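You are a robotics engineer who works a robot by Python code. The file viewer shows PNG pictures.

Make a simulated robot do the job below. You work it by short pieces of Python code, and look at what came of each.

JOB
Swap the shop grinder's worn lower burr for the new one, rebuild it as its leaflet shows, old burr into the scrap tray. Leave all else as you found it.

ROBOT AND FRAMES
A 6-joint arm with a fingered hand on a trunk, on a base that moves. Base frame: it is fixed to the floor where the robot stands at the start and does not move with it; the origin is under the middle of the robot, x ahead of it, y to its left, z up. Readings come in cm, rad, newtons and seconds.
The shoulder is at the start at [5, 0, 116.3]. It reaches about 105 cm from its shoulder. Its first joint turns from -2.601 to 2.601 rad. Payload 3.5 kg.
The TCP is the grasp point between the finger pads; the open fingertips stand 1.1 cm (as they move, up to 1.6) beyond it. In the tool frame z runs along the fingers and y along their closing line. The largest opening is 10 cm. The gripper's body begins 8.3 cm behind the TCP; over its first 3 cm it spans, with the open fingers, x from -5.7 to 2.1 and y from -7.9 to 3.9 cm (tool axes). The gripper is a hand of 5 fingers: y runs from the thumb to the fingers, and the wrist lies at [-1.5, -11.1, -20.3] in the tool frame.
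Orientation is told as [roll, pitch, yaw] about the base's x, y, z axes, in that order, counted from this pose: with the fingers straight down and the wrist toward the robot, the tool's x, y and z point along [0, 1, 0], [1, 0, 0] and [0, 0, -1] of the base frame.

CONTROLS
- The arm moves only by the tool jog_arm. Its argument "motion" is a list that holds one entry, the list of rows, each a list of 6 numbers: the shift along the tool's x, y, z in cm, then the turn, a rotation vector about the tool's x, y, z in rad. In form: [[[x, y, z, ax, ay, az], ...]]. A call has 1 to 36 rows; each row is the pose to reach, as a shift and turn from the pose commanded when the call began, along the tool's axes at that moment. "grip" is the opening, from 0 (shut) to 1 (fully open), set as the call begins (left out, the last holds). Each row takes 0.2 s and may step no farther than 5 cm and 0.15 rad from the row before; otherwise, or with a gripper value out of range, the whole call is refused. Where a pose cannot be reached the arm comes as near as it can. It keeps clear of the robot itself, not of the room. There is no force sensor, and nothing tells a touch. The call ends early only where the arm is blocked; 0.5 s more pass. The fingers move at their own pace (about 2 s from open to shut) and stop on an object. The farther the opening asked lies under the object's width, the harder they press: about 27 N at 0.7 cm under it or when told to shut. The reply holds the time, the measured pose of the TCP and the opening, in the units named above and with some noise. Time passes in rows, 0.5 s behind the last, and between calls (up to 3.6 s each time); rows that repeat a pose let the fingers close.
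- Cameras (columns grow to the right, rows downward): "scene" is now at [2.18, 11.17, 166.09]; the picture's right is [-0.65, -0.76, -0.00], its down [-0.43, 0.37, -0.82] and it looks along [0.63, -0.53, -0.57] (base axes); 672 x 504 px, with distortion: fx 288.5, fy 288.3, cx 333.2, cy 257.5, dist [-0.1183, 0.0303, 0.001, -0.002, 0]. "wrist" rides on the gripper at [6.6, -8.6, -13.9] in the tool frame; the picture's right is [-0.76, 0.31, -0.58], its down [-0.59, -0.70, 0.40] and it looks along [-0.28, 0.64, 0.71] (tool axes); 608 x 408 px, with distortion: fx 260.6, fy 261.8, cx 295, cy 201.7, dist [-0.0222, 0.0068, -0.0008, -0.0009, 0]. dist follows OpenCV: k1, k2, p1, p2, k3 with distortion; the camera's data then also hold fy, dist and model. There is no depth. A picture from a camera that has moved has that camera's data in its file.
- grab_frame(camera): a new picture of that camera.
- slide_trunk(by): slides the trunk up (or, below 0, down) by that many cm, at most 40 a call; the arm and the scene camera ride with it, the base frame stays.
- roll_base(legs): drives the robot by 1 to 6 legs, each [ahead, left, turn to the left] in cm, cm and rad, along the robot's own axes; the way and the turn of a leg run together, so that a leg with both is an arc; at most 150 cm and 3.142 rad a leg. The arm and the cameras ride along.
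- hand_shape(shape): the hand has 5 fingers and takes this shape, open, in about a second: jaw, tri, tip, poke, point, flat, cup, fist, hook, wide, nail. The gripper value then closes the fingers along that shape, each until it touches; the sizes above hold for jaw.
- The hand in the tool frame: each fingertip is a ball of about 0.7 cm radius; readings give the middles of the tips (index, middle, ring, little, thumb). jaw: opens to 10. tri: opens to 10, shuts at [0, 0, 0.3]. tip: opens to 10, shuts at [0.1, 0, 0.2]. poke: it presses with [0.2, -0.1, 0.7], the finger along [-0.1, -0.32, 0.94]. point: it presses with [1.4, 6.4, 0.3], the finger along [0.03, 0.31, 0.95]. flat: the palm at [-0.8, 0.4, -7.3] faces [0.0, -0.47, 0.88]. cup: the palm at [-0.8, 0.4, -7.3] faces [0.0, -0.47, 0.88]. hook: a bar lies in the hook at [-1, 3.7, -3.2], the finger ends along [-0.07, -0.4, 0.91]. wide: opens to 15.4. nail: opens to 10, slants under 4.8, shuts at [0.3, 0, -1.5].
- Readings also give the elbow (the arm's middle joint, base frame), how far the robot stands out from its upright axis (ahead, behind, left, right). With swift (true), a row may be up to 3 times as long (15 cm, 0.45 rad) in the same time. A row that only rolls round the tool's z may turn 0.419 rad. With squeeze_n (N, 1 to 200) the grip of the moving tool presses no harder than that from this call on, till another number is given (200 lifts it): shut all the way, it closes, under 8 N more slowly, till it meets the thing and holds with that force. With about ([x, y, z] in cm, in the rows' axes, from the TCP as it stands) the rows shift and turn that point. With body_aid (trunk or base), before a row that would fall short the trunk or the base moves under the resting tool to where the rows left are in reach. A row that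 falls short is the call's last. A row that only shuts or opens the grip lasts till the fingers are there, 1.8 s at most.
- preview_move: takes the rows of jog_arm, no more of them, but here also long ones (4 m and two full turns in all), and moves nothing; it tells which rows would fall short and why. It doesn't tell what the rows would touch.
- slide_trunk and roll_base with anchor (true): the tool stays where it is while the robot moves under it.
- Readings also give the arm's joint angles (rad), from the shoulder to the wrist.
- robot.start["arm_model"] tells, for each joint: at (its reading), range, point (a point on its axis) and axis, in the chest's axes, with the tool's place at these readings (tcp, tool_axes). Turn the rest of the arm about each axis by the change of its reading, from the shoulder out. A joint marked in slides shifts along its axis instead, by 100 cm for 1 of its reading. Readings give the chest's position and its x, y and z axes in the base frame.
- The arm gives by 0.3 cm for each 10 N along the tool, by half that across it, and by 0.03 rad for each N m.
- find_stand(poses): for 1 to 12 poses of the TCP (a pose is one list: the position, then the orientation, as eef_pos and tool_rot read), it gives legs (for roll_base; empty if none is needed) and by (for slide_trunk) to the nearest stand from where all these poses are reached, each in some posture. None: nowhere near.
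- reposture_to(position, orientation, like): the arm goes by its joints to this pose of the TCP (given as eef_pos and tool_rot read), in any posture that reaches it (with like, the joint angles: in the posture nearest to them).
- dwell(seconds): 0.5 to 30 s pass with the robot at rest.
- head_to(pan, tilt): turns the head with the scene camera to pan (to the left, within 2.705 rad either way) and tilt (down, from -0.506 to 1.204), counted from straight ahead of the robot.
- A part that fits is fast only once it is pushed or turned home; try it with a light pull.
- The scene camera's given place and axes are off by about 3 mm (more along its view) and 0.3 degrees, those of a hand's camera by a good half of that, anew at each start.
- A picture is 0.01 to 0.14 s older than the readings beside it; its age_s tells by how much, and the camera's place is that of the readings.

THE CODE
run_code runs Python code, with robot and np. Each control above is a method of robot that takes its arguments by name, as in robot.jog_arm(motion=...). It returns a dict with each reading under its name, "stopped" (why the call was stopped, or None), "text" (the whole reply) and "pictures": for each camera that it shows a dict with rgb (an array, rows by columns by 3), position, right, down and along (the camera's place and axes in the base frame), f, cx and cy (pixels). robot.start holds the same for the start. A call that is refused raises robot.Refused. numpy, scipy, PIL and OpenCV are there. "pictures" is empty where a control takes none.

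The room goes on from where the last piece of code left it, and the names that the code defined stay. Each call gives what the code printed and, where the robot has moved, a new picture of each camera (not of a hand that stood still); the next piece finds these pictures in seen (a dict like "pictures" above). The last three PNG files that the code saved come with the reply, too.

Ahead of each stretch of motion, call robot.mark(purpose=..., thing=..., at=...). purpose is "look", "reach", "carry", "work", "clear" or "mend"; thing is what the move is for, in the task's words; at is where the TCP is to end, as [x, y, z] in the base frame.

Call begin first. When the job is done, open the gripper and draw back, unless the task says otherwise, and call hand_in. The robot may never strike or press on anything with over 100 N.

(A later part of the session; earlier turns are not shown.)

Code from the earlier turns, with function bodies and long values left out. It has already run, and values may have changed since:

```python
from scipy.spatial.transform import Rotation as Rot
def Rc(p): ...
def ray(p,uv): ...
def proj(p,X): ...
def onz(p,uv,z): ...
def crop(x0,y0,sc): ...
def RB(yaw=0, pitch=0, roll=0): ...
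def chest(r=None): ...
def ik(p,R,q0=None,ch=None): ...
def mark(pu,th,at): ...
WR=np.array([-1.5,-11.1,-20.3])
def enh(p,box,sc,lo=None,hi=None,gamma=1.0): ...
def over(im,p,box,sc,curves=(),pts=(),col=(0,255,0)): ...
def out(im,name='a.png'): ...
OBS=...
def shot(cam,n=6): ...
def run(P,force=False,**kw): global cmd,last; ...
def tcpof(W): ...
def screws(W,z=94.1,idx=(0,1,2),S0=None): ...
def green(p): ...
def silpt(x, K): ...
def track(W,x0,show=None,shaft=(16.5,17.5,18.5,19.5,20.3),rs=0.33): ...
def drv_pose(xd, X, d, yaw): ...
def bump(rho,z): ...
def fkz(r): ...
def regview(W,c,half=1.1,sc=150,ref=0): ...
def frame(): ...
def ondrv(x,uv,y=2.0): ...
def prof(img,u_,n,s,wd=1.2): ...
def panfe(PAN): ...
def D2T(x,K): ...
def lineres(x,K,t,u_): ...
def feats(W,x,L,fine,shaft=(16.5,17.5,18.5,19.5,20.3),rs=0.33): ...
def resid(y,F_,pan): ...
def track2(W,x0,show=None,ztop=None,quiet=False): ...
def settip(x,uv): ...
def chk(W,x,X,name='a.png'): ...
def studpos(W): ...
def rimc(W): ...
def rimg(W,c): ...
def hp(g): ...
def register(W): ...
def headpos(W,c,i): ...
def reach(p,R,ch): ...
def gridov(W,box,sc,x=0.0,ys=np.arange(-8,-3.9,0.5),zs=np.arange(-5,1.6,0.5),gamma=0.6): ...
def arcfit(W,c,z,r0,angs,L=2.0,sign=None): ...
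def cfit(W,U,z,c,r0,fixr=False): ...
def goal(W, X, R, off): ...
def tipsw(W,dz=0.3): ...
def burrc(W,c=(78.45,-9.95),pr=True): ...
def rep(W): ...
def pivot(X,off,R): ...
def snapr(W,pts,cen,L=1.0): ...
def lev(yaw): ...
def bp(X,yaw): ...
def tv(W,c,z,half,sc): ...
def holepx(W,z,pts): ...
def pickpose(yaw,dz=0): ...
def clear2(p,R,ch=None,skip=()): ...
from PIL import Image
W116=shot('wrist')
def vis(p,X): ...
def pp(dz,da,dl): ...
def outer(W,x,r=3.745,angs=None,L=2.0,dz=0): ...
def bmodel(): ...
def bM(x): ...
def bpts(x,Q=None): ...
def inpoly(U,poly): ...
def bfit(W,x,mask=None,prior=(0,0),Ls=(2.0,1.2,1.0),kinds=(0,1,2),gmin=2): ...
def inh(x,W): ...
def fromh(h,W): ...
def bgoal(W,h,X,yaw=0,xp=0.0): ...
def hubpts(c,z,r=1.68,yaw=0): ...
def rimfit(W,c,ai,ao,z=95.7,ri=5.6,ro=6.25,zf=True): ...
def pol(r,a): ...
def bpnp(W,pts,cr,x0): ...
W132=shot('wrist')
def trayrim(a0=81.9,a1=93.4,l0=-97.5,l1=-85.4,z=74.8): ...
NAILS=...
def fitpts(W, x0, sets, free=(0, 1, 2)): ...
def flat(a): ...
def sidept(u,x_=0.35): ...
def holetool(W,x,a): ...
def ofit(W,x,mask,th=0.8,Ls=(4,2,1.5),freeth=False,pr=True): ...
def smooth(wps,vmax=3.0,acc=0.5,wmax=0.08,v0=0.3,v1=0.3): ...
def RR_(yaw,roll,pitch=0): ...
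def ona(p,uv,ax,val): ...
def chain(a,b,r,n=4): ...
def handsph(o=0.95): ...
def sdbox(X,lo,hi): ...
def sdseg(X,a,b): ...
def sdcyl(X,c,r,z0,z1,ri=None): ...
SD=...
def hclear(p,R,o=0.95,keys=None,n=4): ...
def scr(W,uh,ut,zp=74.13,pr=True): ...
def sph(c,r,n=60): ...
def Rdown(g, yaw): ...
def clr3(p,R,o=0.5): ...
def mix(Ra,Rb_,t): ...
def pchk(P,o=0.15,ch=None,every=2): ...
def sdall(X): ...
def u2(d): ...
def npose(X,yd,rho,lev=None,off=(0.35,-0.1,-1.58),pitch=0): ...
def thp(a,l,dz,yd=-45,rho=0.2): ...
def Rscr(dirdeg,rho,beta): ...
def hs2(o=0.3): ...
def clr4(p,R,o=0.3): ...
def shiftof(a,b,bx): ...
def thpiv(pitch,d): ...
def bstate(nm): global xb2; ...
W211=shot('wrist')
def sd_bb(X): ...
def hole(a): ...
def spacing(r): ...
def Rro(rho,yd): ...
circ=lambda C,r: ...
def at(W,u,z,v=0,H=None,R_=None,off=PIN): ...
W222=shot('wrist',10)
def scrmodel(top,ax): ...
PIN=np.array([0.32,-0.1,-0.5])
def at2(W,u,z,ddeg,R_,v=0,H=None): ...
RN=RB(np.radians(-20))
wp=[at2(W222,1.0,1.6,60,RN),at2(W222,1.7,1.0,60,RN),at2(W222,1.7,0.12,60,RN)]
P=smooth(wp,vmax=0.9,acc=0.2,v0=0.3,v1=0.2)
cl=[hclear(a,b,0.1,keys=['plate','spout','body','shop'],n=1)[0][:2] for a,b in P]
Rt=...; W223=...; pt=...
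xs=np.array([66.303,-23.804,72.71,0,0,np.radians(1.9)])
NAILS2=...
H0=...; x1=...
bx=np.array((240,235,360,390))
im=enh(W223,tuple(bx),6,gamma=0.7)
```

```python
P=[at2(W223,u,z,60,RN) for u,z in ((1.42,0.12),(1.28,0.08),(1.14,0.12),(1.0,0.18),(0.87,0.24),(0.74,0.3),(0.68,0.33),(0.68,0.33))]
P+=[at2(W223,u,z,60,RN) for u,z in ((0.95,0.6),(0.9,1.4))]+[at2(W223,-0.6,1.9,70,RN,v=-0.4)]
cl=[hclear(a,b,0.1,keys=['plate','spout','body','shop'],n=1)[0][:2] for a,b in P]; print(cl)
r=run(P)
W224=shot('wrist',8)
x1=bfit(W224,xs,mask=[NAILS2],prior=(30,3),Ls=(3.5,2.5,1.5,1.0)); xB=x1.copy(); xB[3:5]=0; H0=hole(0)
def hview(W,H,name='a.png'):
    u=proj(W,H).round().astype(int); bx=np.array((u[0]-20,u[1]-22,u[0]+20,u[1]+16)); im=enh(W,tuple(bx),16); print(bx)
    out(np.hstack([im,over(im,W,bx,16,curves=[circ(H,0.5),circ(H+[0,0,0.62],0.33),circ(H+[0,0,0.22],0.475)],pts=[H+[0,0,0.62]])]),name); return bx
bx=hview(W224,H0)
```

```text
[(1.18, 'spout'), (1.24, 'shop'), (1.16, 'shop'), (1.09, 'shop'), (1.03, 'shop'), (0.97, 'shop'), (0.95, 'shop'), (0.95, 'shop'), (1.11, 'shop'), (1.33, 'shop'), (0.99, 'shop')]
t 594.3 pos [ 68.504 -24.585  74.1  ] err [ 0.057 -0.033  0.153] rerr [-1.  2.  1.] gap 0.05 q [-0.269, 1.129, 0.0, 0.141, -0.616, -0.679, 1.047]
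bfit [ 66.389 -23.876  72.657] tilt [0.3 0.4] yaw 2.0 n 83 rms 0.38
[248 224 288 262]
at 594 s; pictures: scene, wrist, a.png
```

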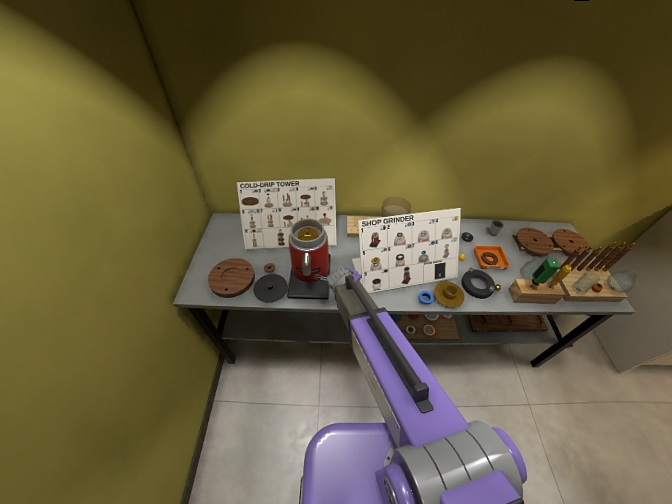

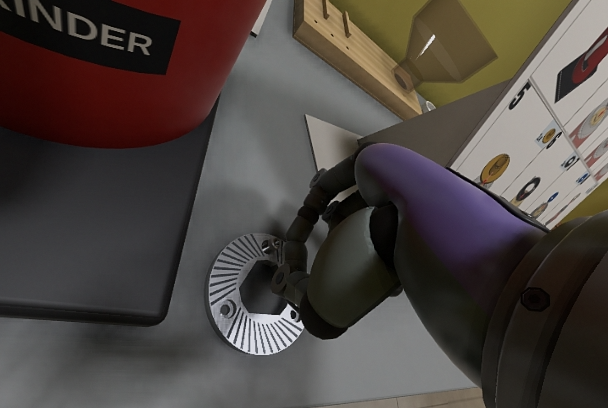

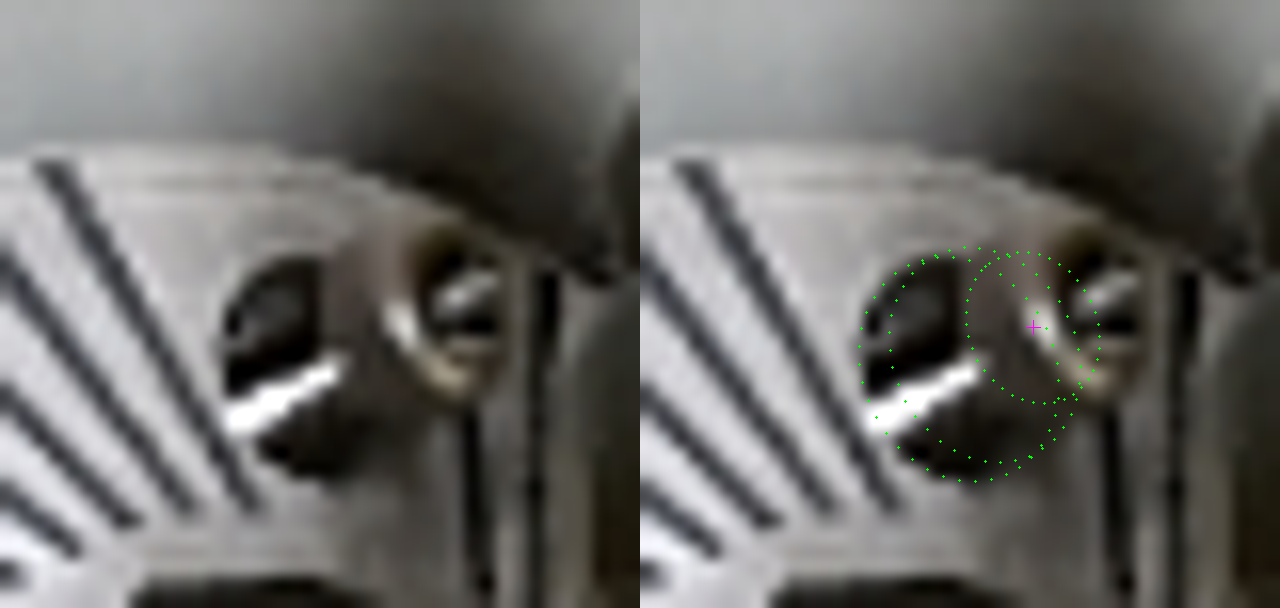

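```python
c=crop(248,224,16)
for z in (0.55,0.65,0.75,0.85,0.95):
    X=onz(W224,c(462,305),H0[2]+z); d=X-H0; print(z,d.round(2),'dir',np.degrees(np.arctan2(d[1],d[0])).round(),'tool',(RN.T@d).round(2))
bx=np.array((255,230,290,260)); im=enh(W224,tuple(bx),20,gamma=0.7)
ims=[]
for z,tip in ((0.65,None),(0.87,None)):
    X=onz(W224,c(462,305),H0[2]+z); d=X-H0
    for tip in ([0,0,-0.5],):
        ax=X-(H0+tip); ims.append(over(im,W224,bx,20,curves=scrmodel(X,ax)))
out(np.vstack([np.hstack([im,im*0]),np.hstack(ims)]),'a.png')
```

```text
0.55 [ 0.21 -0.37  0.55] dir -60.0 tool [-0.28  0.33 -0.55]
0.65 [ 0.17 -0.31  0.65] dir -62.0 tool [-0.24  0.26 -0.65]
0.75 [ 0.12 -0.25  0.75] dir -64.0 tool [-0.2   0.2  -0.75]
0.85 [ 0.08 -0.2   0.85] dir -69.0 tool [-0.16  0.14 -0.85]
0.95 [ 0.03 -0.14  0.95] dir -77.0 tool [-0.12  0.08 -0.95]
at 594 s; pictures: a.png
```

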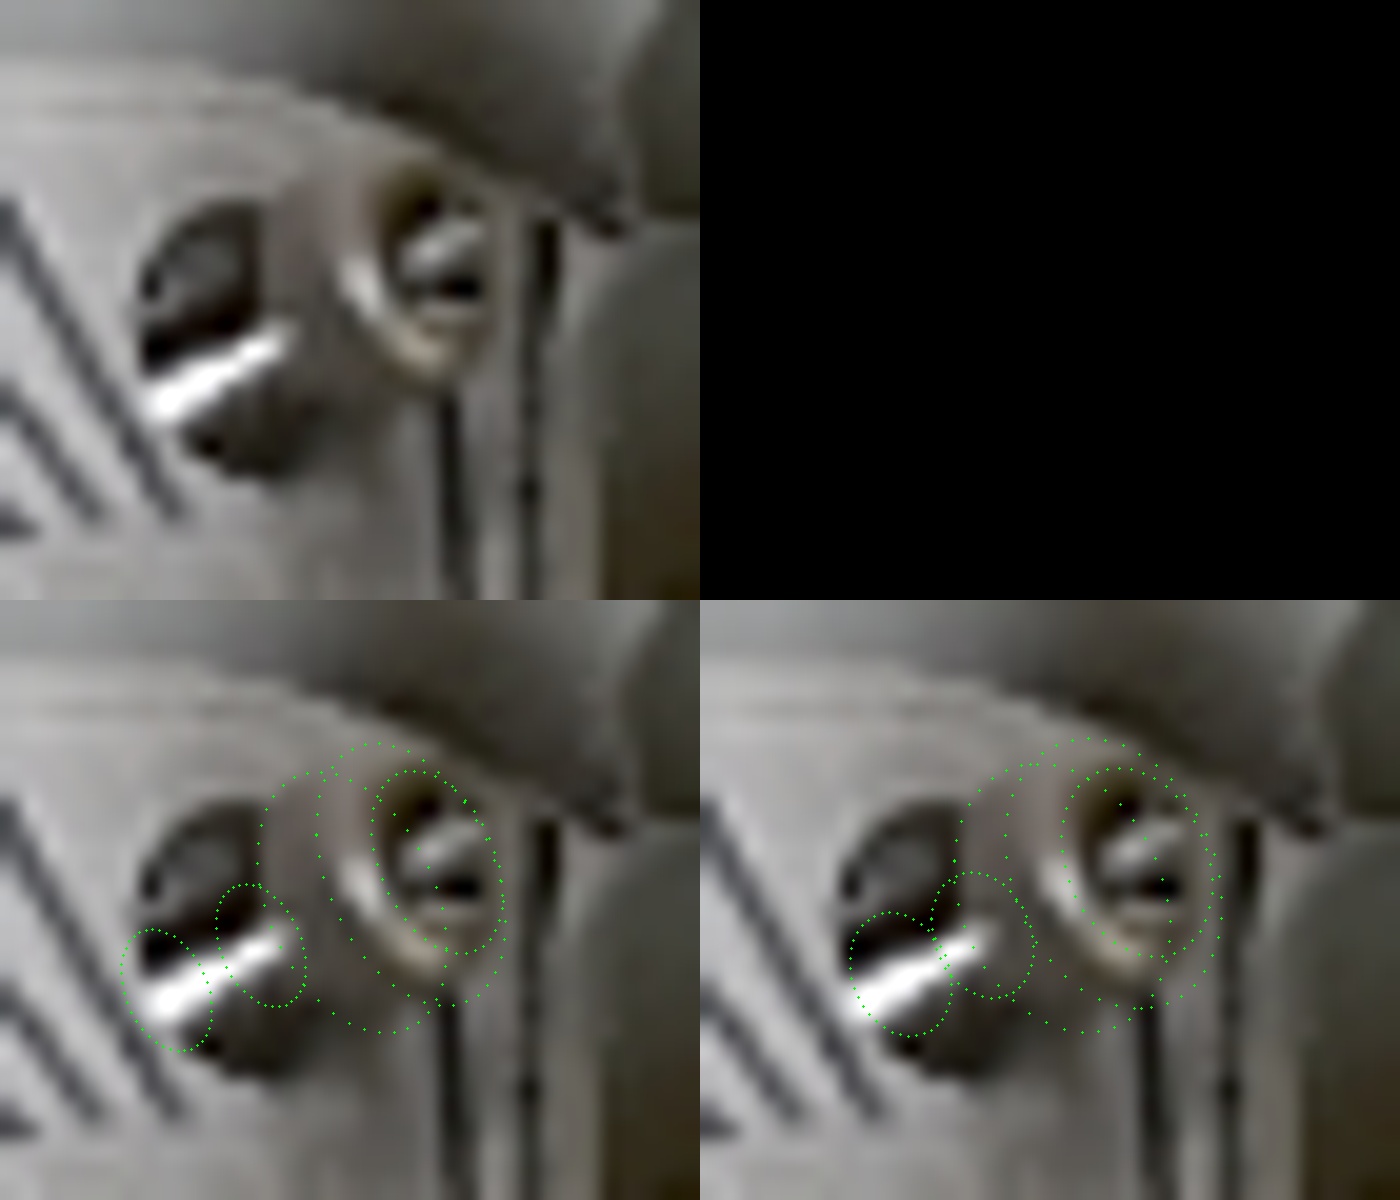

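```python
print({k:(v.shape,v.min(0).round(1),v.max(0).round(1)) for k,v in OBS.items()})
Image.fromarray(W223['rgb']).crop((290,0,608,330)).resize((954,990),Image.BICUBIC).save('/tmp/a.png')
Image.fromarray(W211['rgb']).crop((270,0,588,330)).resize((954,990),Image.BICUBIC).save('/tmp/b.png')
pics=[(k,v) for k,v in globals().items() if isinstance(v,dict) and 'rgb' in v and 'position' in v]
XB=np.array([95.6,-52.5,72.5]); L=[]
for k,v in pics:
    try:
        Y=(XB-v['position'])@Rc(v); u=proj(v,XB)
        if Y[2]>0 and 0<u[0]<v['rgb'].shape[1] and 0<u[1]<v['rgb'].shape[0] and k[0]=='W': L.append((k,v['position'].round().tolist(),u.round().tolist()))
    except Exception as e: pass
print([l for l in L if l[1][1]<-45 or l[1][2]>115])
```

```text
{'shop': ((352, 3), array([ 66.8, -72.8,  72.4]), array([ 90.8, -28.2,  98.6])), 'cold': ((352, 3), array([ 89.7, -20.3,  72.4]), array([109.3,  22.8,  98.6])), 'grinder': ((324, 3), array([ 71.7, -16.8,  73. ]), array([85.6, -2.8, 96.5])), 'wall': ((1800, 3), array([ 116., -140.,   72.]), array([116.,  40., 150.])), 'drivers': ((432, 3), array([  64.4, -108.3,   79. ]), array([ 70. , -96.5,  94.5])), 'hopper': ((240, 3), array([ 99.1, -53.7,  77. ]), array([112.3, -40.5,  86.8]))}
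[('W0', [14.0, -51.0, 112.0], [305.0, 70.0]), ('W1', [14.0, -51.0, 112.0], [305.0, 70.0]), ('W3', [63.0, -69.0, 118.0], [178.0, 226.0]), ('W15', [64.0, -1.0, 123.0], [360.0, 283.0]), ('W16', [64.0, -1.0, 125.0], [356.0, 284.0]), ('W17', [64.0, -1.0, 129.0], [345.0, 287.0]), ('W25', [62.0, -55.0, 117.0], [300.0, 309.0]), ('W24', [54.0, -57.0, 88.0], [419.0, 172.0]), ('W26', [55.0, -58.0, 94.0], [384.0, 183.0]), ('W47', [57.0, -62.0, 92.0], [292.0, 56.0]), ('W48', [57.0, -62.0, 89.0], [302.0, 44.0]), ('W49', [57.0, -62.0, 89.0], [302.0, 43.0]), ('W50', [57.0, -62.0, 95.0], [280.0, 74.0]), ('W59', [78.0, -73.0, 94.0], [101.0, 31.0]), ('W116', [93.0, -22.0, 121.0], [256.0, 216.0]), ('W131', [81.0, -1.0, 117.0], [307.0, 145.0]), ('W132', [80.0, -40.0, 120.0], [164.0, 220.0])]
at 594 s; pictures: a.png, b.png
```

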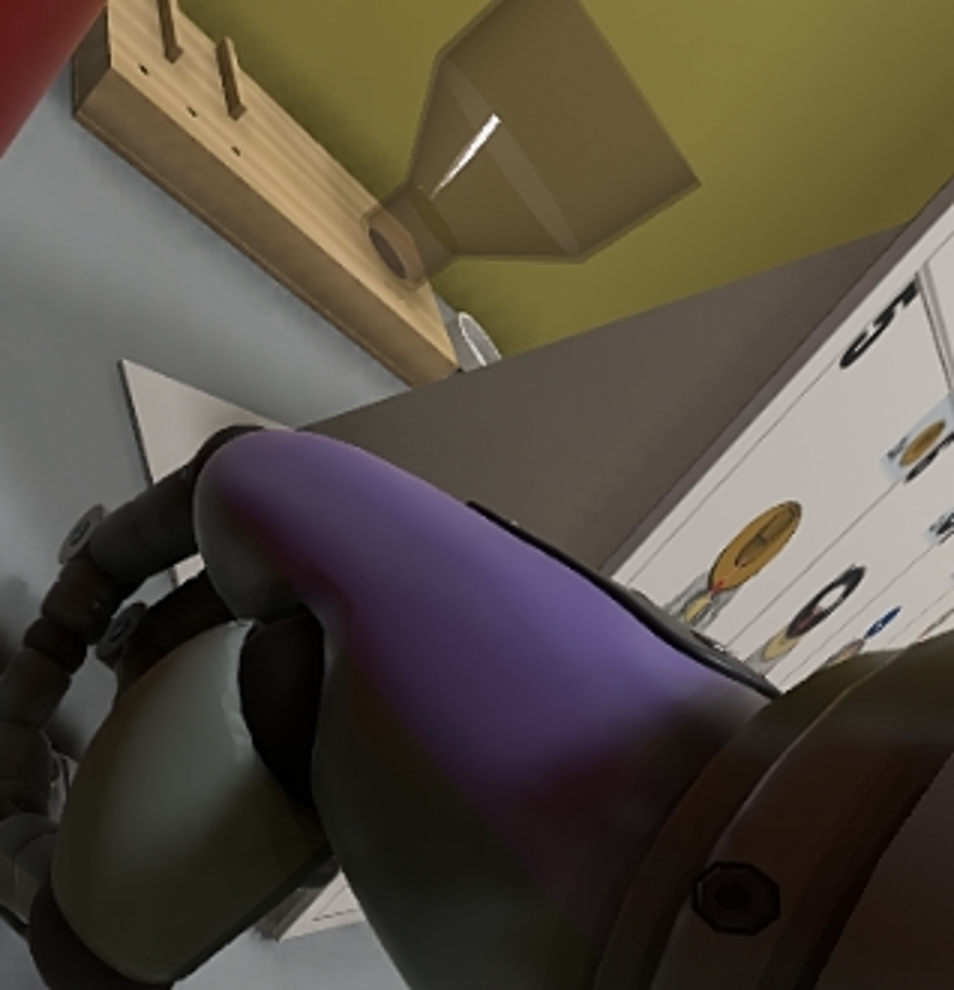

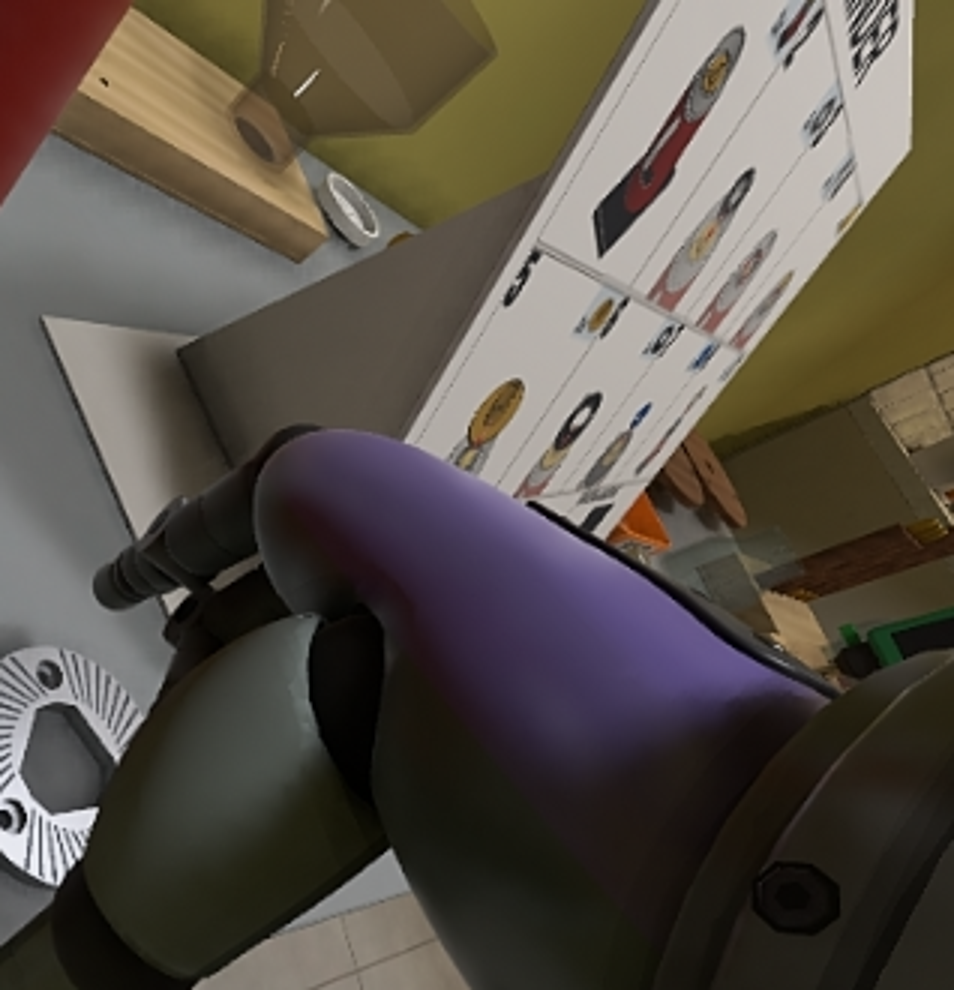

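```python
c=crop(270,0,3)
E1=onz(W211,c(45,318),72.3); G1=onz(W211,c(178,352),72.3); BD=onz(W211,c(303,262),72.05)
o,d=ray(W211,c(330,233)); t=np.linalg.lstsq(d[:2,None],(BD-o)[:2],rcond=None)[0]; print('board top',o+d*t)
BL=np.array([66.8,-31.7,72.3]); BR=np.array([76.2,-72.6,72.3]); TL=np.array([81.5,-28.2,98.5]); TR=np.array([90.8,-69.3,98.5])
el=(BR-BL)/np.linalg.norm(BR-BL); en=np.array([-el[1],el[0],0]); print(el,en)
loc=lambda X:np.array([(X-BL)@el,(X-BL)@en,X[2]]).round(2)
print(E1,loc(E1),G1,loc(G1),BD,loc(TL),loc(BR),loc(XB))
o,d=ray(W211,c(545,178)); t=((G1-o)@el)/(d@el); print('gusset top',loc(o+d*t))
c=crop(290,0,3); print(loc(onz(W223,c(122,360),72.3)), onz(W223,c(75,117),72.05))
Image.fromarray(W132['rgb']).resize((1216,816),Image.BICUBIC).save('/tmp/a.png')
Image.fromarray(W116['rgb']).resize((1216,816),Image.BICUBIC).save('/tmp/b.png')
```

```text
board top [ 99.379 -51.764  74.522]
[ 0.224 -0.975  0.   ] [0.975 0.224 0.   ]
[ 85.001 -27.088  72.3  ] [-0.42 18.77 72.3 ] [ 85.892 -35.261  72.3  ] [ 7.75 17.81 72.3 ] [ 99.208 -51.913  72.05 ] [-0.12 15.11 98.5 ] [41.97 -0.   72.3 ] [26.72 23.41 72.5 ]
gusset top [ 7.75 13.13 88.06]
[-0.29 18.74 72.3 ] [ 98.829 -25.349  72.05 ]
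at 594 s; pictures: a.png, b.png
```

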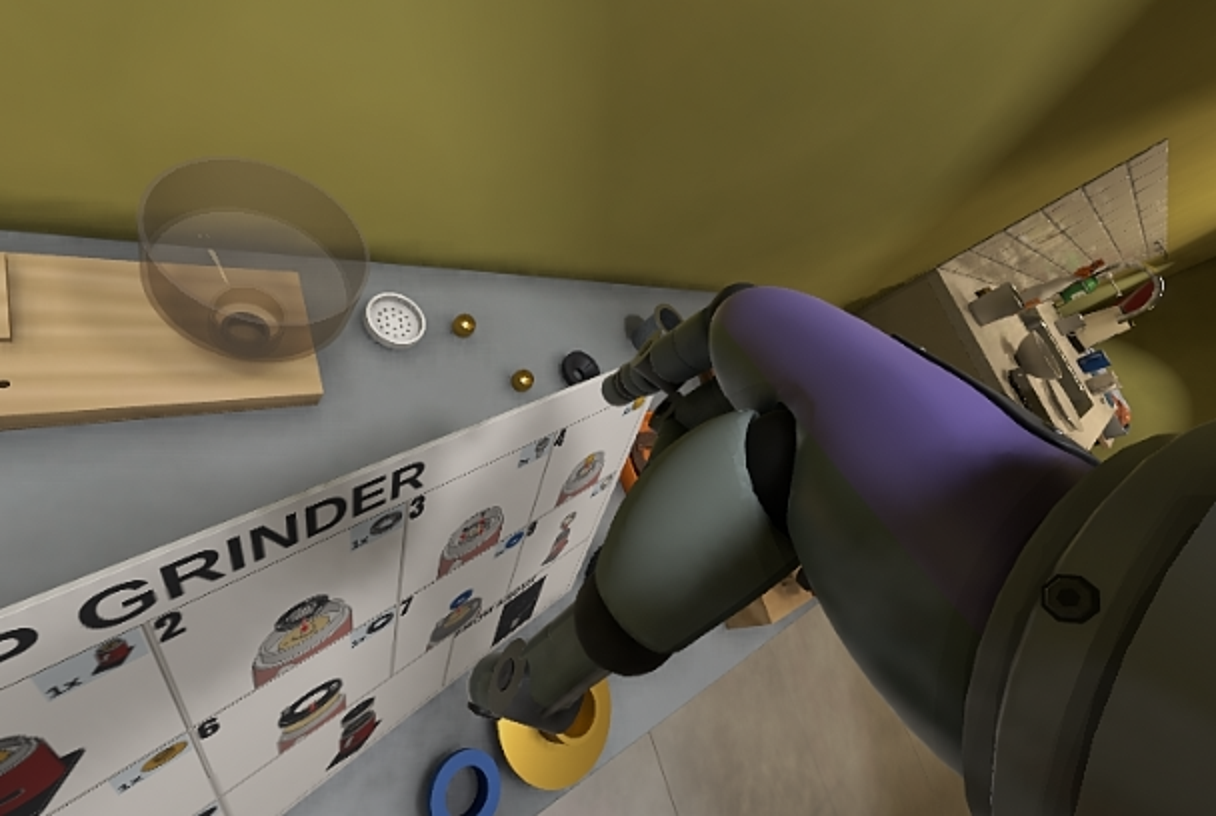

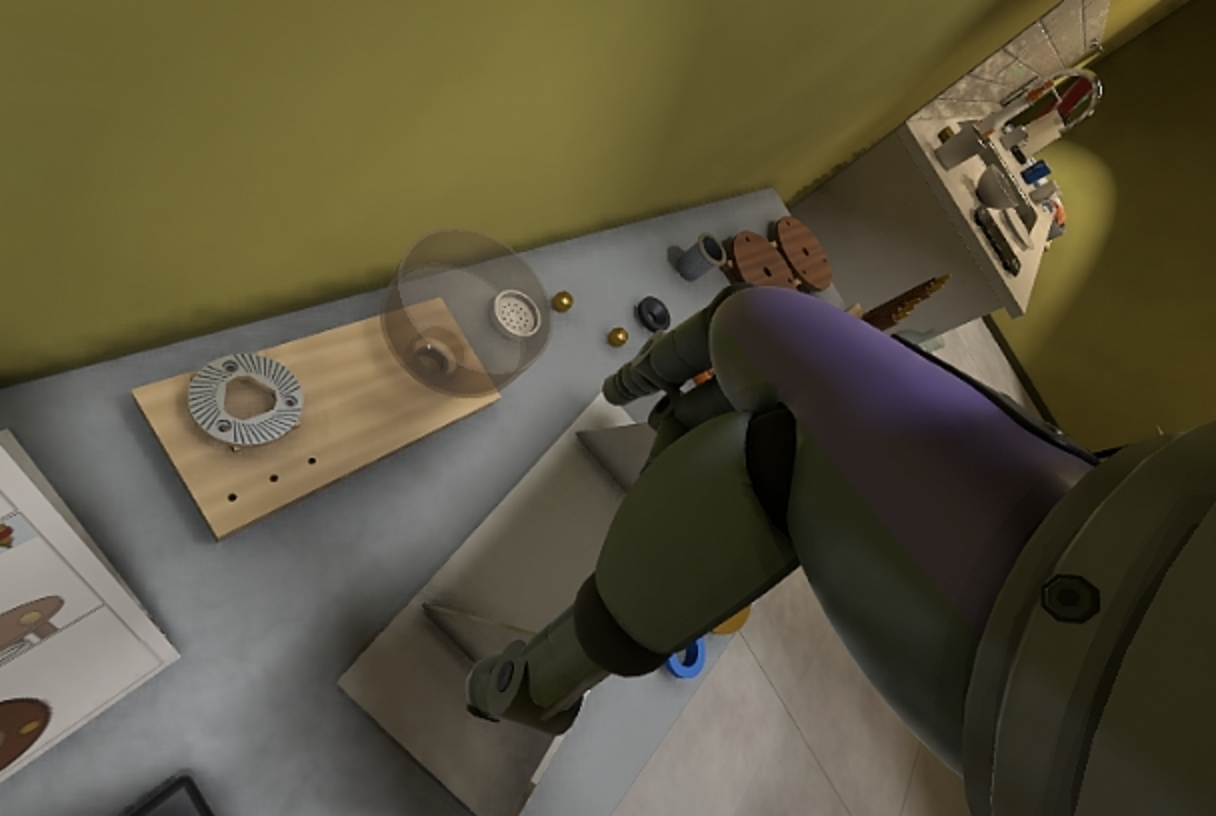

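```python
def L3(X): return np.c_[(X-BL)@el,(X-BL)@en,X[:,2]]
def sd_shop(X):
    Y=L3(X); up=np.array([15.11,26.2]); Lg=np.linalg.norm(up); up=up/Lg
    t=(Y[:,1])*up[0]+(Y[:,2]-72.3)*up[1]; w=Y[:,1]*up[1]-(Y[:,2]-72.3)*up[0]
    return sdbox(np.c_[Y[:,0],t,w],(-0.2,0,0),(42.1,Lg,0.5))
def sd_poly(Q,V):
    V=np.array(V,float); d=np.full(len(Q),1e9); ins=np.ones(len(Q),bool)
    for a,b in zip(V,np.roll(V,-1,0)):
        e=b-a; t=np.clip((Q-a)@e/(e@e),0,1); d=np.minimum(d,np.linalg.norm(Q-a-np.outer(t,e),axis=1)); ins&=(e[0]*(Q[:,1]-a[1])-e[1]*(Q[:,0]-a[0]))>=0
    return np.where(ins,-d,d)
def sd_gus(X):
    Y=L3(X); d2=np.maximum(sd_poly(Y[:,1:],[(0,72.3),(17.9,72.3),(12,93)]),0)
    return np.minimum(np.hypot(d2,np.maximum(abs(Y[:,0]-7.95)-0.25,0)),np.hypot(d2,np.maximum(abs(Y[:,0]-34.0)-0.25,0)))
def sd_ebase(X): return sdbox(L3(X),(-0.4,0,71),(42.3,18.8,72.35))
def sd_hop(X): return sd_poly(np.c_[np.hypot(X[:,0]-105.7,X[:,1]+47.1),X[:,2]],[(-1,74),(2.7,74),(6.6,81.6),(6.6,86.9),(-1,86.9)])
SD.update(shop=sd_shop,gus=sd_gus,ebase=sd_ebase,hop=sd_hop,
  board=lambda X:sdbox(X,(98.9,-52.1,70),(113,-25,74.55)),
  ball1=lambda X:np.linalg.norm(X-[99.4,-74.4,73.1],axis=1)-1.1, ball2=lambda X:np.linalg.norm(X-[106.4,-69,73.1],axis=1)-1.1,
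  cap=lambda X:sdcyl(X,np.array([87.7,-77.55]),1.45,72,74.5), tray=lambda X:sdbox(X,(81.7,-97.7,70),(93.6,-85,74.8)),
  drv=lambda X:np.minimum(sdcyl(X,np.array([67.75,-99.55]),3.2,72,95),sdcyl(X,np.array([67.3,-107.8]),1.5,72,91.6)), wall=lambda X:116-X[:,0])
c=lambda x,y:(x/2-.25,y/2-.25)
print('strainer',onz(W132,c(395,318),73.2),onz(W116,c(516,312),73.2),'washer',onz(W132,c(580,366),72.8),onz(W116,c(653,312),72.8),'cup',onz(W116,c(708,250),77))
def armsph(p,R,ch):
    sh=ch[0]+ch[1]@np.array([5.04,0.09,0.03]); w=p+R@WR; L=np.linalg.norm(w-sh); u_=(w-sh)/L
    S_=[(*(sh+u_*s),6.0) for s in np.arange(10,38,4)]+[(*(sh+u_*s),4.6) for s in np.arange(37,L-9,2.5)]+[(*(w-u_*s),4.0) for s in (9,6,3)]
    return np.array(S_)
def allclear(p,R,ch=None,o=0.1,skip=('burr','stud'),n=3,tipfree=True):
    ch=ch or chest(); H=handsph(o); X=np.r_[np.c_[p+H[:,:3]@R.T,H[:,3]],armsph(p,R,ch)]; res=[]
    tipi=np.r_[np.linalg.norm(H[:,:3]-[0.3,0,-1.5],axis=1)<2.6+o,np.zeros(len(X)-len(H),bool)]
    for k,f in SD.items():
        if k in skip: continue
        d=f(X[:,:3])-X[:,3]
        if tipfree and k in('bench','bb','ebase'): d=np.where(tipi,9,d)
        i=d.argmin(); res.append((round(float(d[i]),1),k,H[i,:3].round(0).tolist() if i<len(H) else 'arm'))
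    return sorted(res)[:n]
def mkch(a,l,z=121,hd=0): return (np.array([a,l,z]),Rot.from_euler('z',hd).as_matrix())
PRS=np.array([0.25,0,-0.65]); XB=np.array([95.6,-52.5,72.52])
res=[]
for sl in (-95,-110,-125):
  for z in (121,108):
    ch=mkch(24,sl,z)
    for yd in range(0,70,8):
      for ro in (0.3,0.45,0.6,0.7,0.8):
        R=RB(np.radians(yd),0,ro); p=XB-R@PRS
        rc=reach(p,R,ch)
        if rc>81: continue
        cl=allclear(p,R,ch); cl=[c_ for c_ in cl if c_[1]!='bench' or c_[0]<0.5]
        res.append((cl[0][0],sl,z,yd,ro,round(rc),cl[:2]))
for r_ in sorted(res,key=lambda t:-t[0])[:14]: print(r_)
```

```text
strainer [107.839 -60.972  73.2  ] [107.915 -60.973  73.2  ] washer [101.651 -83.973  72.8  ] [101.241 -83.865  72.8  ] cup [105.991 -99.035  77.   ]
(-0.7, -110, 108, 40, 0.6, 80, [(-0.7, 'board', [0.0, 3.0, -3.0]), (-0.4, 'shop', 'arm')])
(-0.8, -110, 108, 24, 0.8, 77, [(-0.8, 'bench', [-4.0, 2.0, -5.0]), (-0.7, 'board', [1.0, 5.0, -4.0])])
(-0.8, -110, 108, 40, 0.7, 81, [(-0.8, 'board', [0.0, 3.0, -3.0]), (-0.2, 'bench', [-4.0, 2.0, -5.0])])
(-0.9, -95, 121, 32, 0.8, 78, [(-0.9, 'board', [0.0, 3.0, -3.0]), (-0.8, 'bench', [-4.0, 2.0, -5.0])])
(-0.9, -95, 121, 40, 0.8, 80, [(-0.9, 'board', [0.0, 3.0, -3.0]), (-0.8, 'bench', [-4.0, 2.0, -5.0])])
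(-0.9, -95, 108, 32, 0.8, 73, [(-0.9, 'board', [0.0, 3.0, -3.0]), (-0.8, 'bench', [-4.0, 2.0, -5.0])])
(-0.9, -95, 108, 40, 0.8, 75, [(-0.9, 'board', [0.0, 3.0, -3.0]), (-0.8, 'bench', [-4.0, 2.0, -5.0])])
(-0.9, -110, 108, 32, 0.7, 79, [(-0.9, 'board', [0.0, 3.0, -3.0]), (-0.2, 'bench', [-4.0, 2.0, -5.0])])
(-0.9, -110, 108, 32, 0.8, 79, [(-0.9, 'board', [0.0, 3.0, -3.0]), (-0.8, 'bench', [-4.0, 2.0, -5.0])])
(-1.0, -95, 108, 48, 0.8, 78, [(-1.0, 'board', [-1.0, 3.0, -4.0]), (-0.8, 'bench', [-4.0, 2.0, -5.0])])
(-1.1, -95, 108, 48, 0.7, 77, [(-1.1, 'board', [-1.0, 3.0, -4.0]), (-0.8, 'shop', 'arm')])
(-1.3, -95, 121, 32, 0.7, 77, [(-1.3, 'shop', 'arm'), (-0.9, 'board', [0.0, 3.0, -3.0])])
(-1.3, -95, 108, 24, 0.8, 71, [(-1.3, 'shop', 'arm'), (-0.8, 'bench', [-4.0, 2.0, -5.0])])
(-1.3, -95, 108, 32, 0.7, 72, [(-1.3, 'shop', 'arm'), (-0.9, 'board', [0.0, 3.0, -3.0])])
at 594 s; pictures: none, as the robot has not moved
```

```python
SD.update(strain=lambda X:sdcyl(X,np.array([107.9,-61]),2.7,72,73.6), wash=lambda X:sdcyl(X,np.array([101.4,-83.9]),2.2,72,73.2), cup=lambda X:sdcyl(X,np.array([106,-99]),2.6,72,78))
SKIP=('burr','stud','cold','spout','body','rim','plate','bb')
res=[]
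for sl in (-80,-95,-110,-120):
  for z in (121,108,96):
    ch=mkch(27,sl,z)
    for yd in range(-40,130,10):
      for ro in (-0.6,-0.45,-0.3,-0.15,0,0.15,0.3,0.45,0.6,0.7):
       for pi in (-0.15,0,0.15):
        R=RB(np.radians(yd),pi,ro); p=XB-R@PRS
        rc=reach(p,R,ch)
        if rc>81.5 or rc<48: continue
        cl=allclear(p,R,ch,skip=SKIP); cl=[c_ for c_ in cl if c_[1] not in('bench','ebase') or c_[0]<0.1]
        if cl[0][0]>-1.0:
            q,bad=ik(p,R,np.array([-0.5,1.1,0,0.2,0,-0.8,0]),ch)
            res.append((cl[0][0],sl,z,yd,pi,ro,round(rc),cl[:2],q.round(1).tolist(),bad))
for r_ in sorted(res,key=lambda t:-t[0])[:20]: print(r_)
```

```text
(-0.6, -110, 96, 120, -0.15, -0.6, 75, [(-0.6, 'shop', 'arm'), (0.7, 'gus', [-2.0, -5.0, -13.0])], [-0.6, 1.5, 0.0, 0.3, 0.9, -1.0, -2.0], [])
(-0.7, -95, 121, 40, -0.15, 0.7, 76, [(-0.7, 'gus', [7.0, -9.0, -15.0]), (-0.5, 'shop', 'arm')], [-0.4, 1.1, 0.0, 0.3, 1.3, -0.8, -1.0], [])
(-0.7, -95, 108, 40, -0.15, 0.7, 71, [(-0.7, 'gus', [7.0, -9.0, -15.0]), (-0.4, 'board', [0.0, 3.0, -3.0])], [-0.4, 1.2, 0.0, 0.2, 1.1, -0.9, -0.8], [])
(-0.7, -95, 96, 40, -0.15, 0.7, 68, [(-0.7, 'gus', [7.0, -9.0, -15.0]), (-0.4, 'board', [0.0, 3.0, -3.0])], [-0.4, 1.4, 0.0, 0.2, 1.0, -1.0, -0.6], [])
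(-0.7, -110, 108, 40, 0, 0.6, 78, [(-0.7, 'board', [0.0, 3.0, -3.0]), (-0.2, 'shop', 'arm')], [-0.6, 1.3, 0.0, 0.3, 0.8, -0.8, -0.4], [])
(-0.7, -110, 108, 40, -0.15, 0.7, 77, [(-0.7, 'gus', [7.0, -9.0, -15.0]), (-0.4, 'board', [0.0, 3.0, -3.0])], [-0.5, 1.3, 0.0, 0.3, 1.1, -0.8, -0.6], [])
(-0.7, -110, 108, 60, -0.15, 0.45, 80, [(-0.7, 'board', [-3.0, 3.0, -4.0]), (-0.2, 'gus', [7.0, -9.0, -15.0])], [-0.6, 1.3, 0.0, 0.3, 0.9, -0.9, -0.8], [])
(-0.7, -110, 96, 40, 0, 0.6, 76, [(-0.7, 'board', [0.0, 3.0, -3.0]), (-0.1, 'shop', 'arm')], [-0.6, 1.5, 0.0, 0.3, 0.7, -0.9, -0.2], [])
(-0.7, -110, 96, 40, -0.15, 0.7, 74, [(-0.7, 'gus', [7.0, -9.0, -15.0]), (-0.4, 'board', [0.0, 3.0, -3.0])], [-0.5, 1.4, 0.0, 0.3, 1.0, -0.8, -0.4], [])
(-0.7, -110, 96, 60, -0.15, 0.45, 78, [(-0.7, 'board', [-3.0, 3.0, -4.0]), (-0.2, 'gus', [7.0, -9.0, -15.0])], [-0.6, 1.5, 0.0, 0.3, 0.8, -1.0, -0.7], [])
(-0.7, -110, 96, 70, -0.15, 0.3, 78, [(-0.7, 'hop', [-4.0, 2.0, -11.0]), (-0.6, 'gus', [7.0, -9.0, -15.0])], [-0.6, 1.5, 0.0, 0.3, 0.8, -1.1, -0.8], [])
(-0.8, -95, 121, 50, -0.15, 0.6, 77, [(-0.8, 'board', [-1.0, 3.0, -4.0]), (-0.8, 'shop', 'arm')], [-0.4, 1.1, 0.0, 0.3, 1.2, -0.9, -1.0], [])
(-0.8, -95, 121, 60, -0.15, 0.6, 80, [(-0.8, 'board', [-3.0, 3.0, -4.0]), (-0.3, 'shop', 'arm')], [-0.3, 1.1, 0.0, 0.3, 1.1, -1.1, -1.1], [])
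(-0.8, -95, 108, 50, -0.15, 0.6, 72, [(-0.8, 'board', [-1.0, 3.0, -4.0]), (-0.7, 'shop', 'arm')], [-0.4, 1.3, 0.0, 0.2, 1.1, -1.0, -0.8], [])
(-0.8, -95, 108, 60, -0.15, 0.6, 75, [(-0.8, 'board', [-3.0, 3.0, -4.0]), (-0.2, 'hop', [1.0, 5.0, -8.0])], [-0.3, 1.3, 0.0, 0.3, 1.0, -1.2, -0.9], [])
(-0.8, -95, 96, 50, -0.15, 0.6, 70, [(-0.8, 'board', [-1.0, 3.0, -4.0]), (-0.5, 'shop', 'arm')], [-0.4, 1.4, 0.0, 0.2, 1.0, -1.1, -0.7], [])
(-0.8, -95, 96, 60, -0.15, 0.6, 73, [(-0.8, 'board', [-3.0, 3.0, -4.0]), (-0.2, 'hop', [1.0, 5.0, -8.0])], [-0.3, 1.4, 0.0, 0.2, 1.0, -1.2, -0.8], [])
(-0.8, -110, 108, 40, 0, 0.7, 78, [(-0.8, 'board', [0.0, 3.0, -3.0]), (-0.2, 'bench', [-4.0, 2.0, -5.0])], [-0.6, 1.3, 0.0, 0.3, 0.9, -0.8, -0.4], [])
(-0.8, -110, 108, 50, -0.15, 0.6, 79, [(-0.8, 'board', [-1.0, 3.0, -4.0]), (-0.0, 'gus', [7.0, -9.0, -15.0])], [-0.5, 1.3, 0.0, 0.3, 1.0, -0.9, -0.7], [])
(-0.8, -110, 108, 70, -0.15, 0.3, 80, [(-0.8, 'shop', 'arm'), (-0.7, 'hop', [-4.0, 2.0, -11.0])], [-0.6, 1.3, 0.0, 0.3, 0.8, -1.0, -0.9], [])
at 594 s; pictures: none, as the robot has not moved
```

```python
def body_sph():
    S_=[]
    for x in (-4.2,-1.7,0.8):
        for y,z in ((2.5,-9),(-1,-10),(-5,-11.5),(-6.3,-11.3),(2.3,-11.3)): S_.append((x,y,z,1.7))
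    S_+=chain((-1.5,-5,-13),(-1.5,-11.1,-20.3),4.3)+[(-1.5,-11.1,-20.3,5.2)]+chain((6.6,-8.6,-13.9),(2,-8,-15),1.5)+[(6.9,-9.2,-14.6,2.2)]
    return S_
MCP=[(1.0,3.3,-8.5),(-1.0,3.3,-8.6),(-2.9,3.1,-8.8),(-4.6,2.8,-9.3)]
def fing(i,pip,tip): return chain(MCP[i],pip,1.05,3)+chain(pip,tip,0.75,4)
def curl(i):
    tip,pip=[((0.6,-1.2,-3.3),(0.7,3.3,-3.8)),((-0.84,-1.2,-3.3),(-1.1,3.3,-3.8)),((-2.36,-1.7,-4.0),(-2.75,3.0,-4.2)),((-3.34,-1.6,-4.9),(-4.4,2.4,-5.1))][i]
    return chain(tip,pip,0.8)+chain(pip,MCP[i],1.05)
TH_open=chain((0,-5.8,0.3),(0,-5.8,-2),0.85,3)+chain((0,-5.6,-2.5),(0.2,-4.6,-5.5),1.2)+chain((0.2,-4.6,-5.5),(0.2,-3.5,-9.5),2.0)
HS={'jaw':np.array(body_sph()+TH_open+fing(0,(0.8,5.4,-4.4),(0.6,5.6,0))+fing(1,(-1.05,5.5,-4.2),(-1.1,5.7,0.4))+fing(2,(-2.85,5.5,-4.5),(-2.8,5.8,0))+fing(3,(-4.5,5.0,-5.8),(-4.3,5.4,-2.1))),
 'tri':np.array(body_sph()+TH_open+fing(0,(0.8,5.4,-4.4),(0.6,5.6,0))+fing(1,(-1.05,5.5,-4.2),(-1.1,5.7,0.4))+curl(2)+curl(3)),
 'point':np.array(body_sph()+chain((0.5,-1.5,-2),(1.3,-3.5,-4),0.9,3)+chain((1,-3.5,-4.5),(0.5,-3.3,-9.5),1.9)+fing(0,(1.25,4.8,-4.5),(1.38,6.2,-0.35))+curl(1)+curl(2)+curl(3)),
 'hook':np.array(body_sph()+chain((4.9,-2,-4),(3.5,-3.2,-6),0.9,3)+chain((3.3,-3.3,-6.5),(1,-3.3,-9.5),1.9)+fing(0,(0.8,6.0,-4.8),(0.6,5.0,-0.7))+fing(1,(-1.05,6.1,-4.6),(-1.1,5.1,-0.3))+fing(2,(-2.85,6.0,-4.9),(-2.8,5.1,-0.7))+fing(3,(-4.5,5.3,-6.2),(-4.3,4.8,-2.6)))}
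def aclear(H,p,R,ch=None,skip=SKIP,n=3):
    ch=ch or chest(); X=np.r_[np.c_[p+H[:,:3]@R.T,H[:,3]],armsph(p,R,ch)]; res=[]
    for k,f in SD.items():
        if k in skip: continue
        d=f(X[:,:3])-X[:,3]; i=d.argmin(); res.append((round(float(d[i]),1),k,H[i,:3].round(0).tolist() if i<len(H) else 'arm'))
    return sorted(res)[:n]
def rakepose(name,tipc,yd,pi,ro,back):
    R=RB(np.radians(yd),pi,ro); X=np.r_[XB[:2]+back*u2(103)[:2],72.78]; return X-R@np.array(tipc),R
opts=[('jaw',(-0.25,5.65,0.2),(-0.23,),(0,0.1,0.2,0.3)),('jaw',(-1.95,5.75,0.2),(0.23,),(0,0.1,0.2,0.3)),('tri',(-0.25,5.65,0.2),(-0.23,-0.1),(0,0.1,0.2,0.3)),
 ('hook',(-0.25,5.05,-0.5),(-0.23,-0.1),(-0.45,-0.3,-0.15,0)),('hook',(-1.95,5.1,-0.5),(0.23,0.1),(-0.45,-0.3,-0.15,0)),('point',(1.38,6.2,-0.35),(-0.3,0,0.15,0.3,0.45,0.6),(-0.15,0,0.15))]
for name,tipc,ros,pis in opts:
    res=[]
    for sl,z in ((-95,121),(-95,108),(-110,121),(-110,108),(-120,108),(-120,96),(-110,96)):
        ch=mkch(27,sl,z)
        for yd in range(40,135,8):
            for ro in ros:
                for pi in pis:
                    p,R=rakepose(name,tipc,yd,pi,ro,1.5); rc=reach(p,R,ch)
                    if rc>81.5: continue
                    cl=aclear(HS[name],p,R,ch,n=4); lo=[c_ for c_ in cl if c_[1] in('bench','ebase')]
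                    if lo and lo[0][0]<-0.25: continue
                    cl=[c_ for c_ in cl if c_[1] not in('bench','ebase')]
                    res.append((cl[0][0],sl,z,yd,pi,ro,round(rc),cl[:2]))
    print(name,tipc)
    for r_ in sorted(res,key=lambda t:-t[0])[:4]: print('  ',r_)
```

```text
jaw (-0.25, 5.65, 0.2)
   (-2.5, -110, 96, 120, 0.1, -0.23, 81, [(-2.5, 'shop', 'arm'), (0.8, 'board', [-4.0, 5.0, -2.0])])
   (-2.6, -95, 121, 120, 0.3, -0.23, 77, [(-2.6, 'shop', 'arm'), (0.9, 'board', [-4.0, 5.0, -2.0])])
   (-2.7, -110, 108, 112, 0.1, -0.23, 80, [(-2.7, 'shop', 'arm'), (0.7, 'board', [-3.0, 6.0, 0.0])])
   (-2.8, -95, 121, 96, 0.1, -0.23, 73, [(-2.8, 'shop', 'arm'), (0.5, 'board', [-3.0, 6.0, 0.0])])
jaw (-1.95, 5.75, 0.2)
   (-0.2, -110, 96, 96, 0, 0.23, 81, [(-0.2, 'shop', 'arm'), (0.1, 'board', [-4.0, 5.0, -2.0])])
   (-0.6, -110, 108, 88, 0, 0.23, 80, [(-0.6, 'shop', 'arm'), (0.1, 'board', [-4.0, 5.0, -2.0])])
   (-0.8, -110, 96, 88, 0, 0.23, 79, [(-0.8, 'shop', 'arm'), (0.1, 'board', [-4.0, 5.0, -2.0])])
   (-1.0, -110, 96, 80, 0, 0.23, 77, [(-1.0, 'shop', 'arm'), (0.0, 'gus', [0.0, -6.0, 0.0])])
tri (-0.25, 5.65, 0.2)
   (-0.8, -110, 96, 112, 0, -0.1, 81, [(-0.8, 'shop', 'arm'), (0.3, 'hop', [-4.0, 2.0, -9.0])])
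   (-1.2, -110, 108, 104, 0, -0.1, 80, [(-1.2, 'shop', 'arm'), (0.9, 'hop', [-4.0, 2.0, -9.0])])
   (-1.4, -110, 96, 104, 0, -0.1, 79, [(-1.4, 'shop', 'arm'), (0.9, 'hop', [-4.0, 2.0, -9.0])])
   (-1.5, -110, 96, 96, 0, -0.1, 77, [(-1.5, 'shop', 'arm'), (1.5, 'hop', [-4.0, 2.0, -9.0])])
hook (-0.25, 5.05, -0.5)
   (0.4, -110, 108, 112, -0.15, -0.23, 80, [(0.4, 'board', [-4.0, 5.0, -3.0]), (0.5, 'gus', [5.0, -2.0, -4.0])])
   (0.4, -110, 96, 112, -0.15, -0.23, 79, [(0.4, 'board', [-4.0, 5.0, -3.0]), (0.4, 'drv', 'arm')])
   (0.3, -95, 108, 128, -0.3, -0.23, 81, [(0.3, 'board', [-4.0, 5.0, -3.0]), (0.8, 'hop', [-4.0, 2.0, -9.0])])
   (0.2, -95, 108, 120, -0.3, -0.23, 78, [(0.2, 'board', [-4.0, 5.0, -3.0]), (1.3, 'gus', [5.0, -2.0, -4.0])])
hook (-1.95, 5.1, -0.5)
   (0.1, -95, 108, 112, -0.3, 0.1, 80, [(0.1, 'gus', [5.0, -2.0, -4.0]), (0.2, 'board', [-4.0, 5.0, -3.0])])
   (0.1, -110, 96, 96, -0.15, 0.23, 80, [(0.1, 'board', [-4.0, 5.0, -3.0]), (0.1, 'drv', 'arm')])
   (-0.1, -110, 96, 104, -0.15, 0.1, 81, [(-0.1, 'gus', [5.0, -2.0, -4.0]), (0.2, 'drv', 'arm')])
   (-0.2, -95, 108, 104, -0.3, 0.23, 79, [(-0.2, 'gus', [5.0, -2.0, -4.0]), (0.0, 'board', [-4.0, 5.0, -3.0])])
point (1.38, 6.2, -0.35)
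   (1.9, -110, 108, 88, -0.15, 0, 78, [(1.9, 'board', [-1.0, 3.0, -4.0]), (2.0, 'shop', 'arm')])
   (1.9, -110, 108, 104, -0.15, -0.3, 78, [(1.9, 'shop', 'arm'), (2.0, 'board', [-1.0, 3.0, -4.0])])
   (1.7, -95, 108, 80, -0.15, 0.45, 77, [(1.7, 'board', [-1.0, 3.0, -4.0]), (2.2, 'shop', 'arm')])
   (1.6, -110, 108, 88, -0.15, 0.15, 81, [(1.6, 'board', [-1.0, 3.0, -4.0]), (1.8, 'drv', 'arm')])
at 594 s; pictures: none, as the robot has not moved
```

```python
HS['nail']=handsph(0.85)
def okc(H,p,R,ch,skip=SKIP,floor=-0.3):
    cl=aclear(H,p,R,ch,skip=skip,n=4); lo=[c_ for c_ in cl if c_[1] in('bench','ebase')]
    if lo and lo[0][0]<floor: return [(-9,'floor',lo[0][2])]
    return [c_ for c_ in cl if c_[1] not in('bench','ebase')]
for ch,nm in ((mkch(25,-105,108),'R108'),(mkch(25,-105,121),'R121'),(mkch(25,-90,108),'R90')):
    print(nm)
    res=[]
    for yd in range(56,120,4):
        for ro in (-0.3,-0.15,0,0.15,0.3,0.45):
            for pi in (-0.25,-0.15,-0.05):
                R=RB(np.radians(yd),pi,ro); p=np.array([96.2,-51.0,72.78])-R@[1.38,6.2,-0.35]; rc=reach(p,R,ch)
                if rc<81: cl=okc(HS['point'],p,R,ch,floor=-0.1); res.append((cl[0][0],yd,pi,ro,round(rc,1),cl[:2]))
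    for r_ in sorted(res,key=lambda t:-t[0])[:3]: print('  ',r_)
    for spot in ((95,-60),(95,-64),(95.5,-68),(94,-72),(94,-76),(94,-80)):
        row=[]
        for yd in range(-20,130,15):
            R=RB(np.radians(yd)); p=np.array([*spot,72.05])-R@[0.25,0,-0.55]; rc=reach(p,R,ch)
            cl=okc(HS['nail'],p,R,ch)
            if rc<81 and cl[0][0]>0: row.append((yd,cl[0][0],cl[0][1]))
        print('  ',spot,row)
```

```text
R108
   (1.8, 80, -0.15, 0.15, np.float64(78.3), [(1.8, 'board', [-1.0, 3.0, -4.0]), (1.8, 'shop', 'arm')])
   (1.6, 84, -0.15, 0.15, np.float64(79.7), [(1.6, 'board', [-1.0, 3.0, -4.0]), (1.9, 'shop', 'arm')])
   (1.5, 76, -0.15, 0.3, np.float64(79.5), [(1.5, 'board', [1.0, 5.0, -3.0]), (2.1, 'gus', [1.0, -4.0, -4.0])])
   (95, -60) [(85, 0.4, 'shop'), (100, 1.1, 'shop')]
   (95, -64) [(85, 1.1, 'shop'), (100, 1.9, 'gus'), (115, 0.8, 'gus')]
   (95.5, -68) [(70, 1.7, 'shop'), (85, 2.3, 'drv'), (100, 1.8, 'ball1'), (115, 1.3, 'ball1')]
   (94, -72) [(55, 1.6, 'cap'), (70, 1.0, 'drv'), (85, 0.8, 'drv'), (100, 1.0, 'drv'), (115, 1.4, 'drv')]
   (94, -76) [(40, 0.7, 'cap'), (115, 0.2, 'drv')]
   (94, -80) [(10, 1.2, 'tray')]
R121
   (1.1, 100, -0.15, -0.3, np.float64(80.8), [(1.1, 'shop', 'arm'), (1.8, 'board', [-1.0, 3.0, -4.0])])
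   (1.0, 92, -0.15, -0.15, np.float64(80.9), [(1.0, 'shop', 'arm'), (1.8, 'board', [-1.0, 3.0, -4.0])])
   (0.9, 72, -0.15, 0.15, np.float64(80.0), [(0.9, 'gus', [1.0, -4.0, -4.0]), (1.1, 'shop', 'arm')])
   (95, -60) [(85, 0.3, 'shop')]
   (95, -64) [(85, 1.1, 'shop'), (100, 1.9, 'gus')]
   (95.5, -68) [(70, 1.7, 'shop'), (85, 2.6, 'ball1'), (100, 1.8, 'ball1')]
   (94, -72) [(55, 1.6, 'cap'), (70, 2.0, 'ball1'), (85, 1.9, 'ball1'), (100, 1.8, 'ball1'), (115, 1.5, 'ball1')]
   (94, -76) [(40, 0.7, 'cap'), (55, 0.8, 'ball1'), (70, 0.9, 'ball1'), (85, 1.4, 'ball1'), (100, 1.8, 'ball1'), (115, 1.9, 'ball1')]
   (94, -80) [(10, 1.2, 'tray'), (25, 1.2, 'tray'), (40, 1.0, 'tray'), (55, 0.3, 'tray'), (100, 0.3, 'tray'), (115, 1.2, 'tray')]
R90
   (0.6, 80, -0.15, 0.3, np.float64(76.1), [(0.6, 'shop', 'arm'), (1.4, 'board', [1.0, 5.0, -3.0])])
   (0.6, 84, -0.15, 0.3, np.float64(77.5), [(0.6, 'shop', 'arm'), (1.3, 'board', [1.0, 5.0, -3.0])])
   (0.5, 76, -0.15, 0.3, np.float64(74.6), [(0.5, 'shop', 'arm'), (1.5, 'board', [1.0, 5.0, -3.0])])
   (95, -60) []
   (95, -64) [(85, 1.1, 'shop'), (100, 1.9, 'gus'), (115, 0.8, 'gus')]
   (95.5, -68) [(70, 1.7, 'shop'), (85, 2.6, 'ball1'), (100, 1.8, 'ball1'), (115, 1.3, 'ball1')]
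   (94, -72) [(55, 1.6, 'cap'), (70, 2.0, 'ball1'), (85, 1.9, 'ball1'), (100, 1.8, 'ball1'), (115, 1.5, 'ball1')]
   (94, -76) [(40, 0.7, 'cap'), (55, 0.8, 'ball1'), (70, 0.9, 'ball1'), (85, 1.4, 'ball1'), (100, 1.8, 'ball1'), (115, 1.9, 'ball1')]
   (94, -80) [(10, 1.2, 'tray'), (25, 1.2, 'tray'), (40, 1.0, 'tray'), (55, 0.3, 'tray'), (100, 0.3, 'tray'), (115, 1.2, 'tray')]
at 594 s; pictures: none, as the robot has not moved
```

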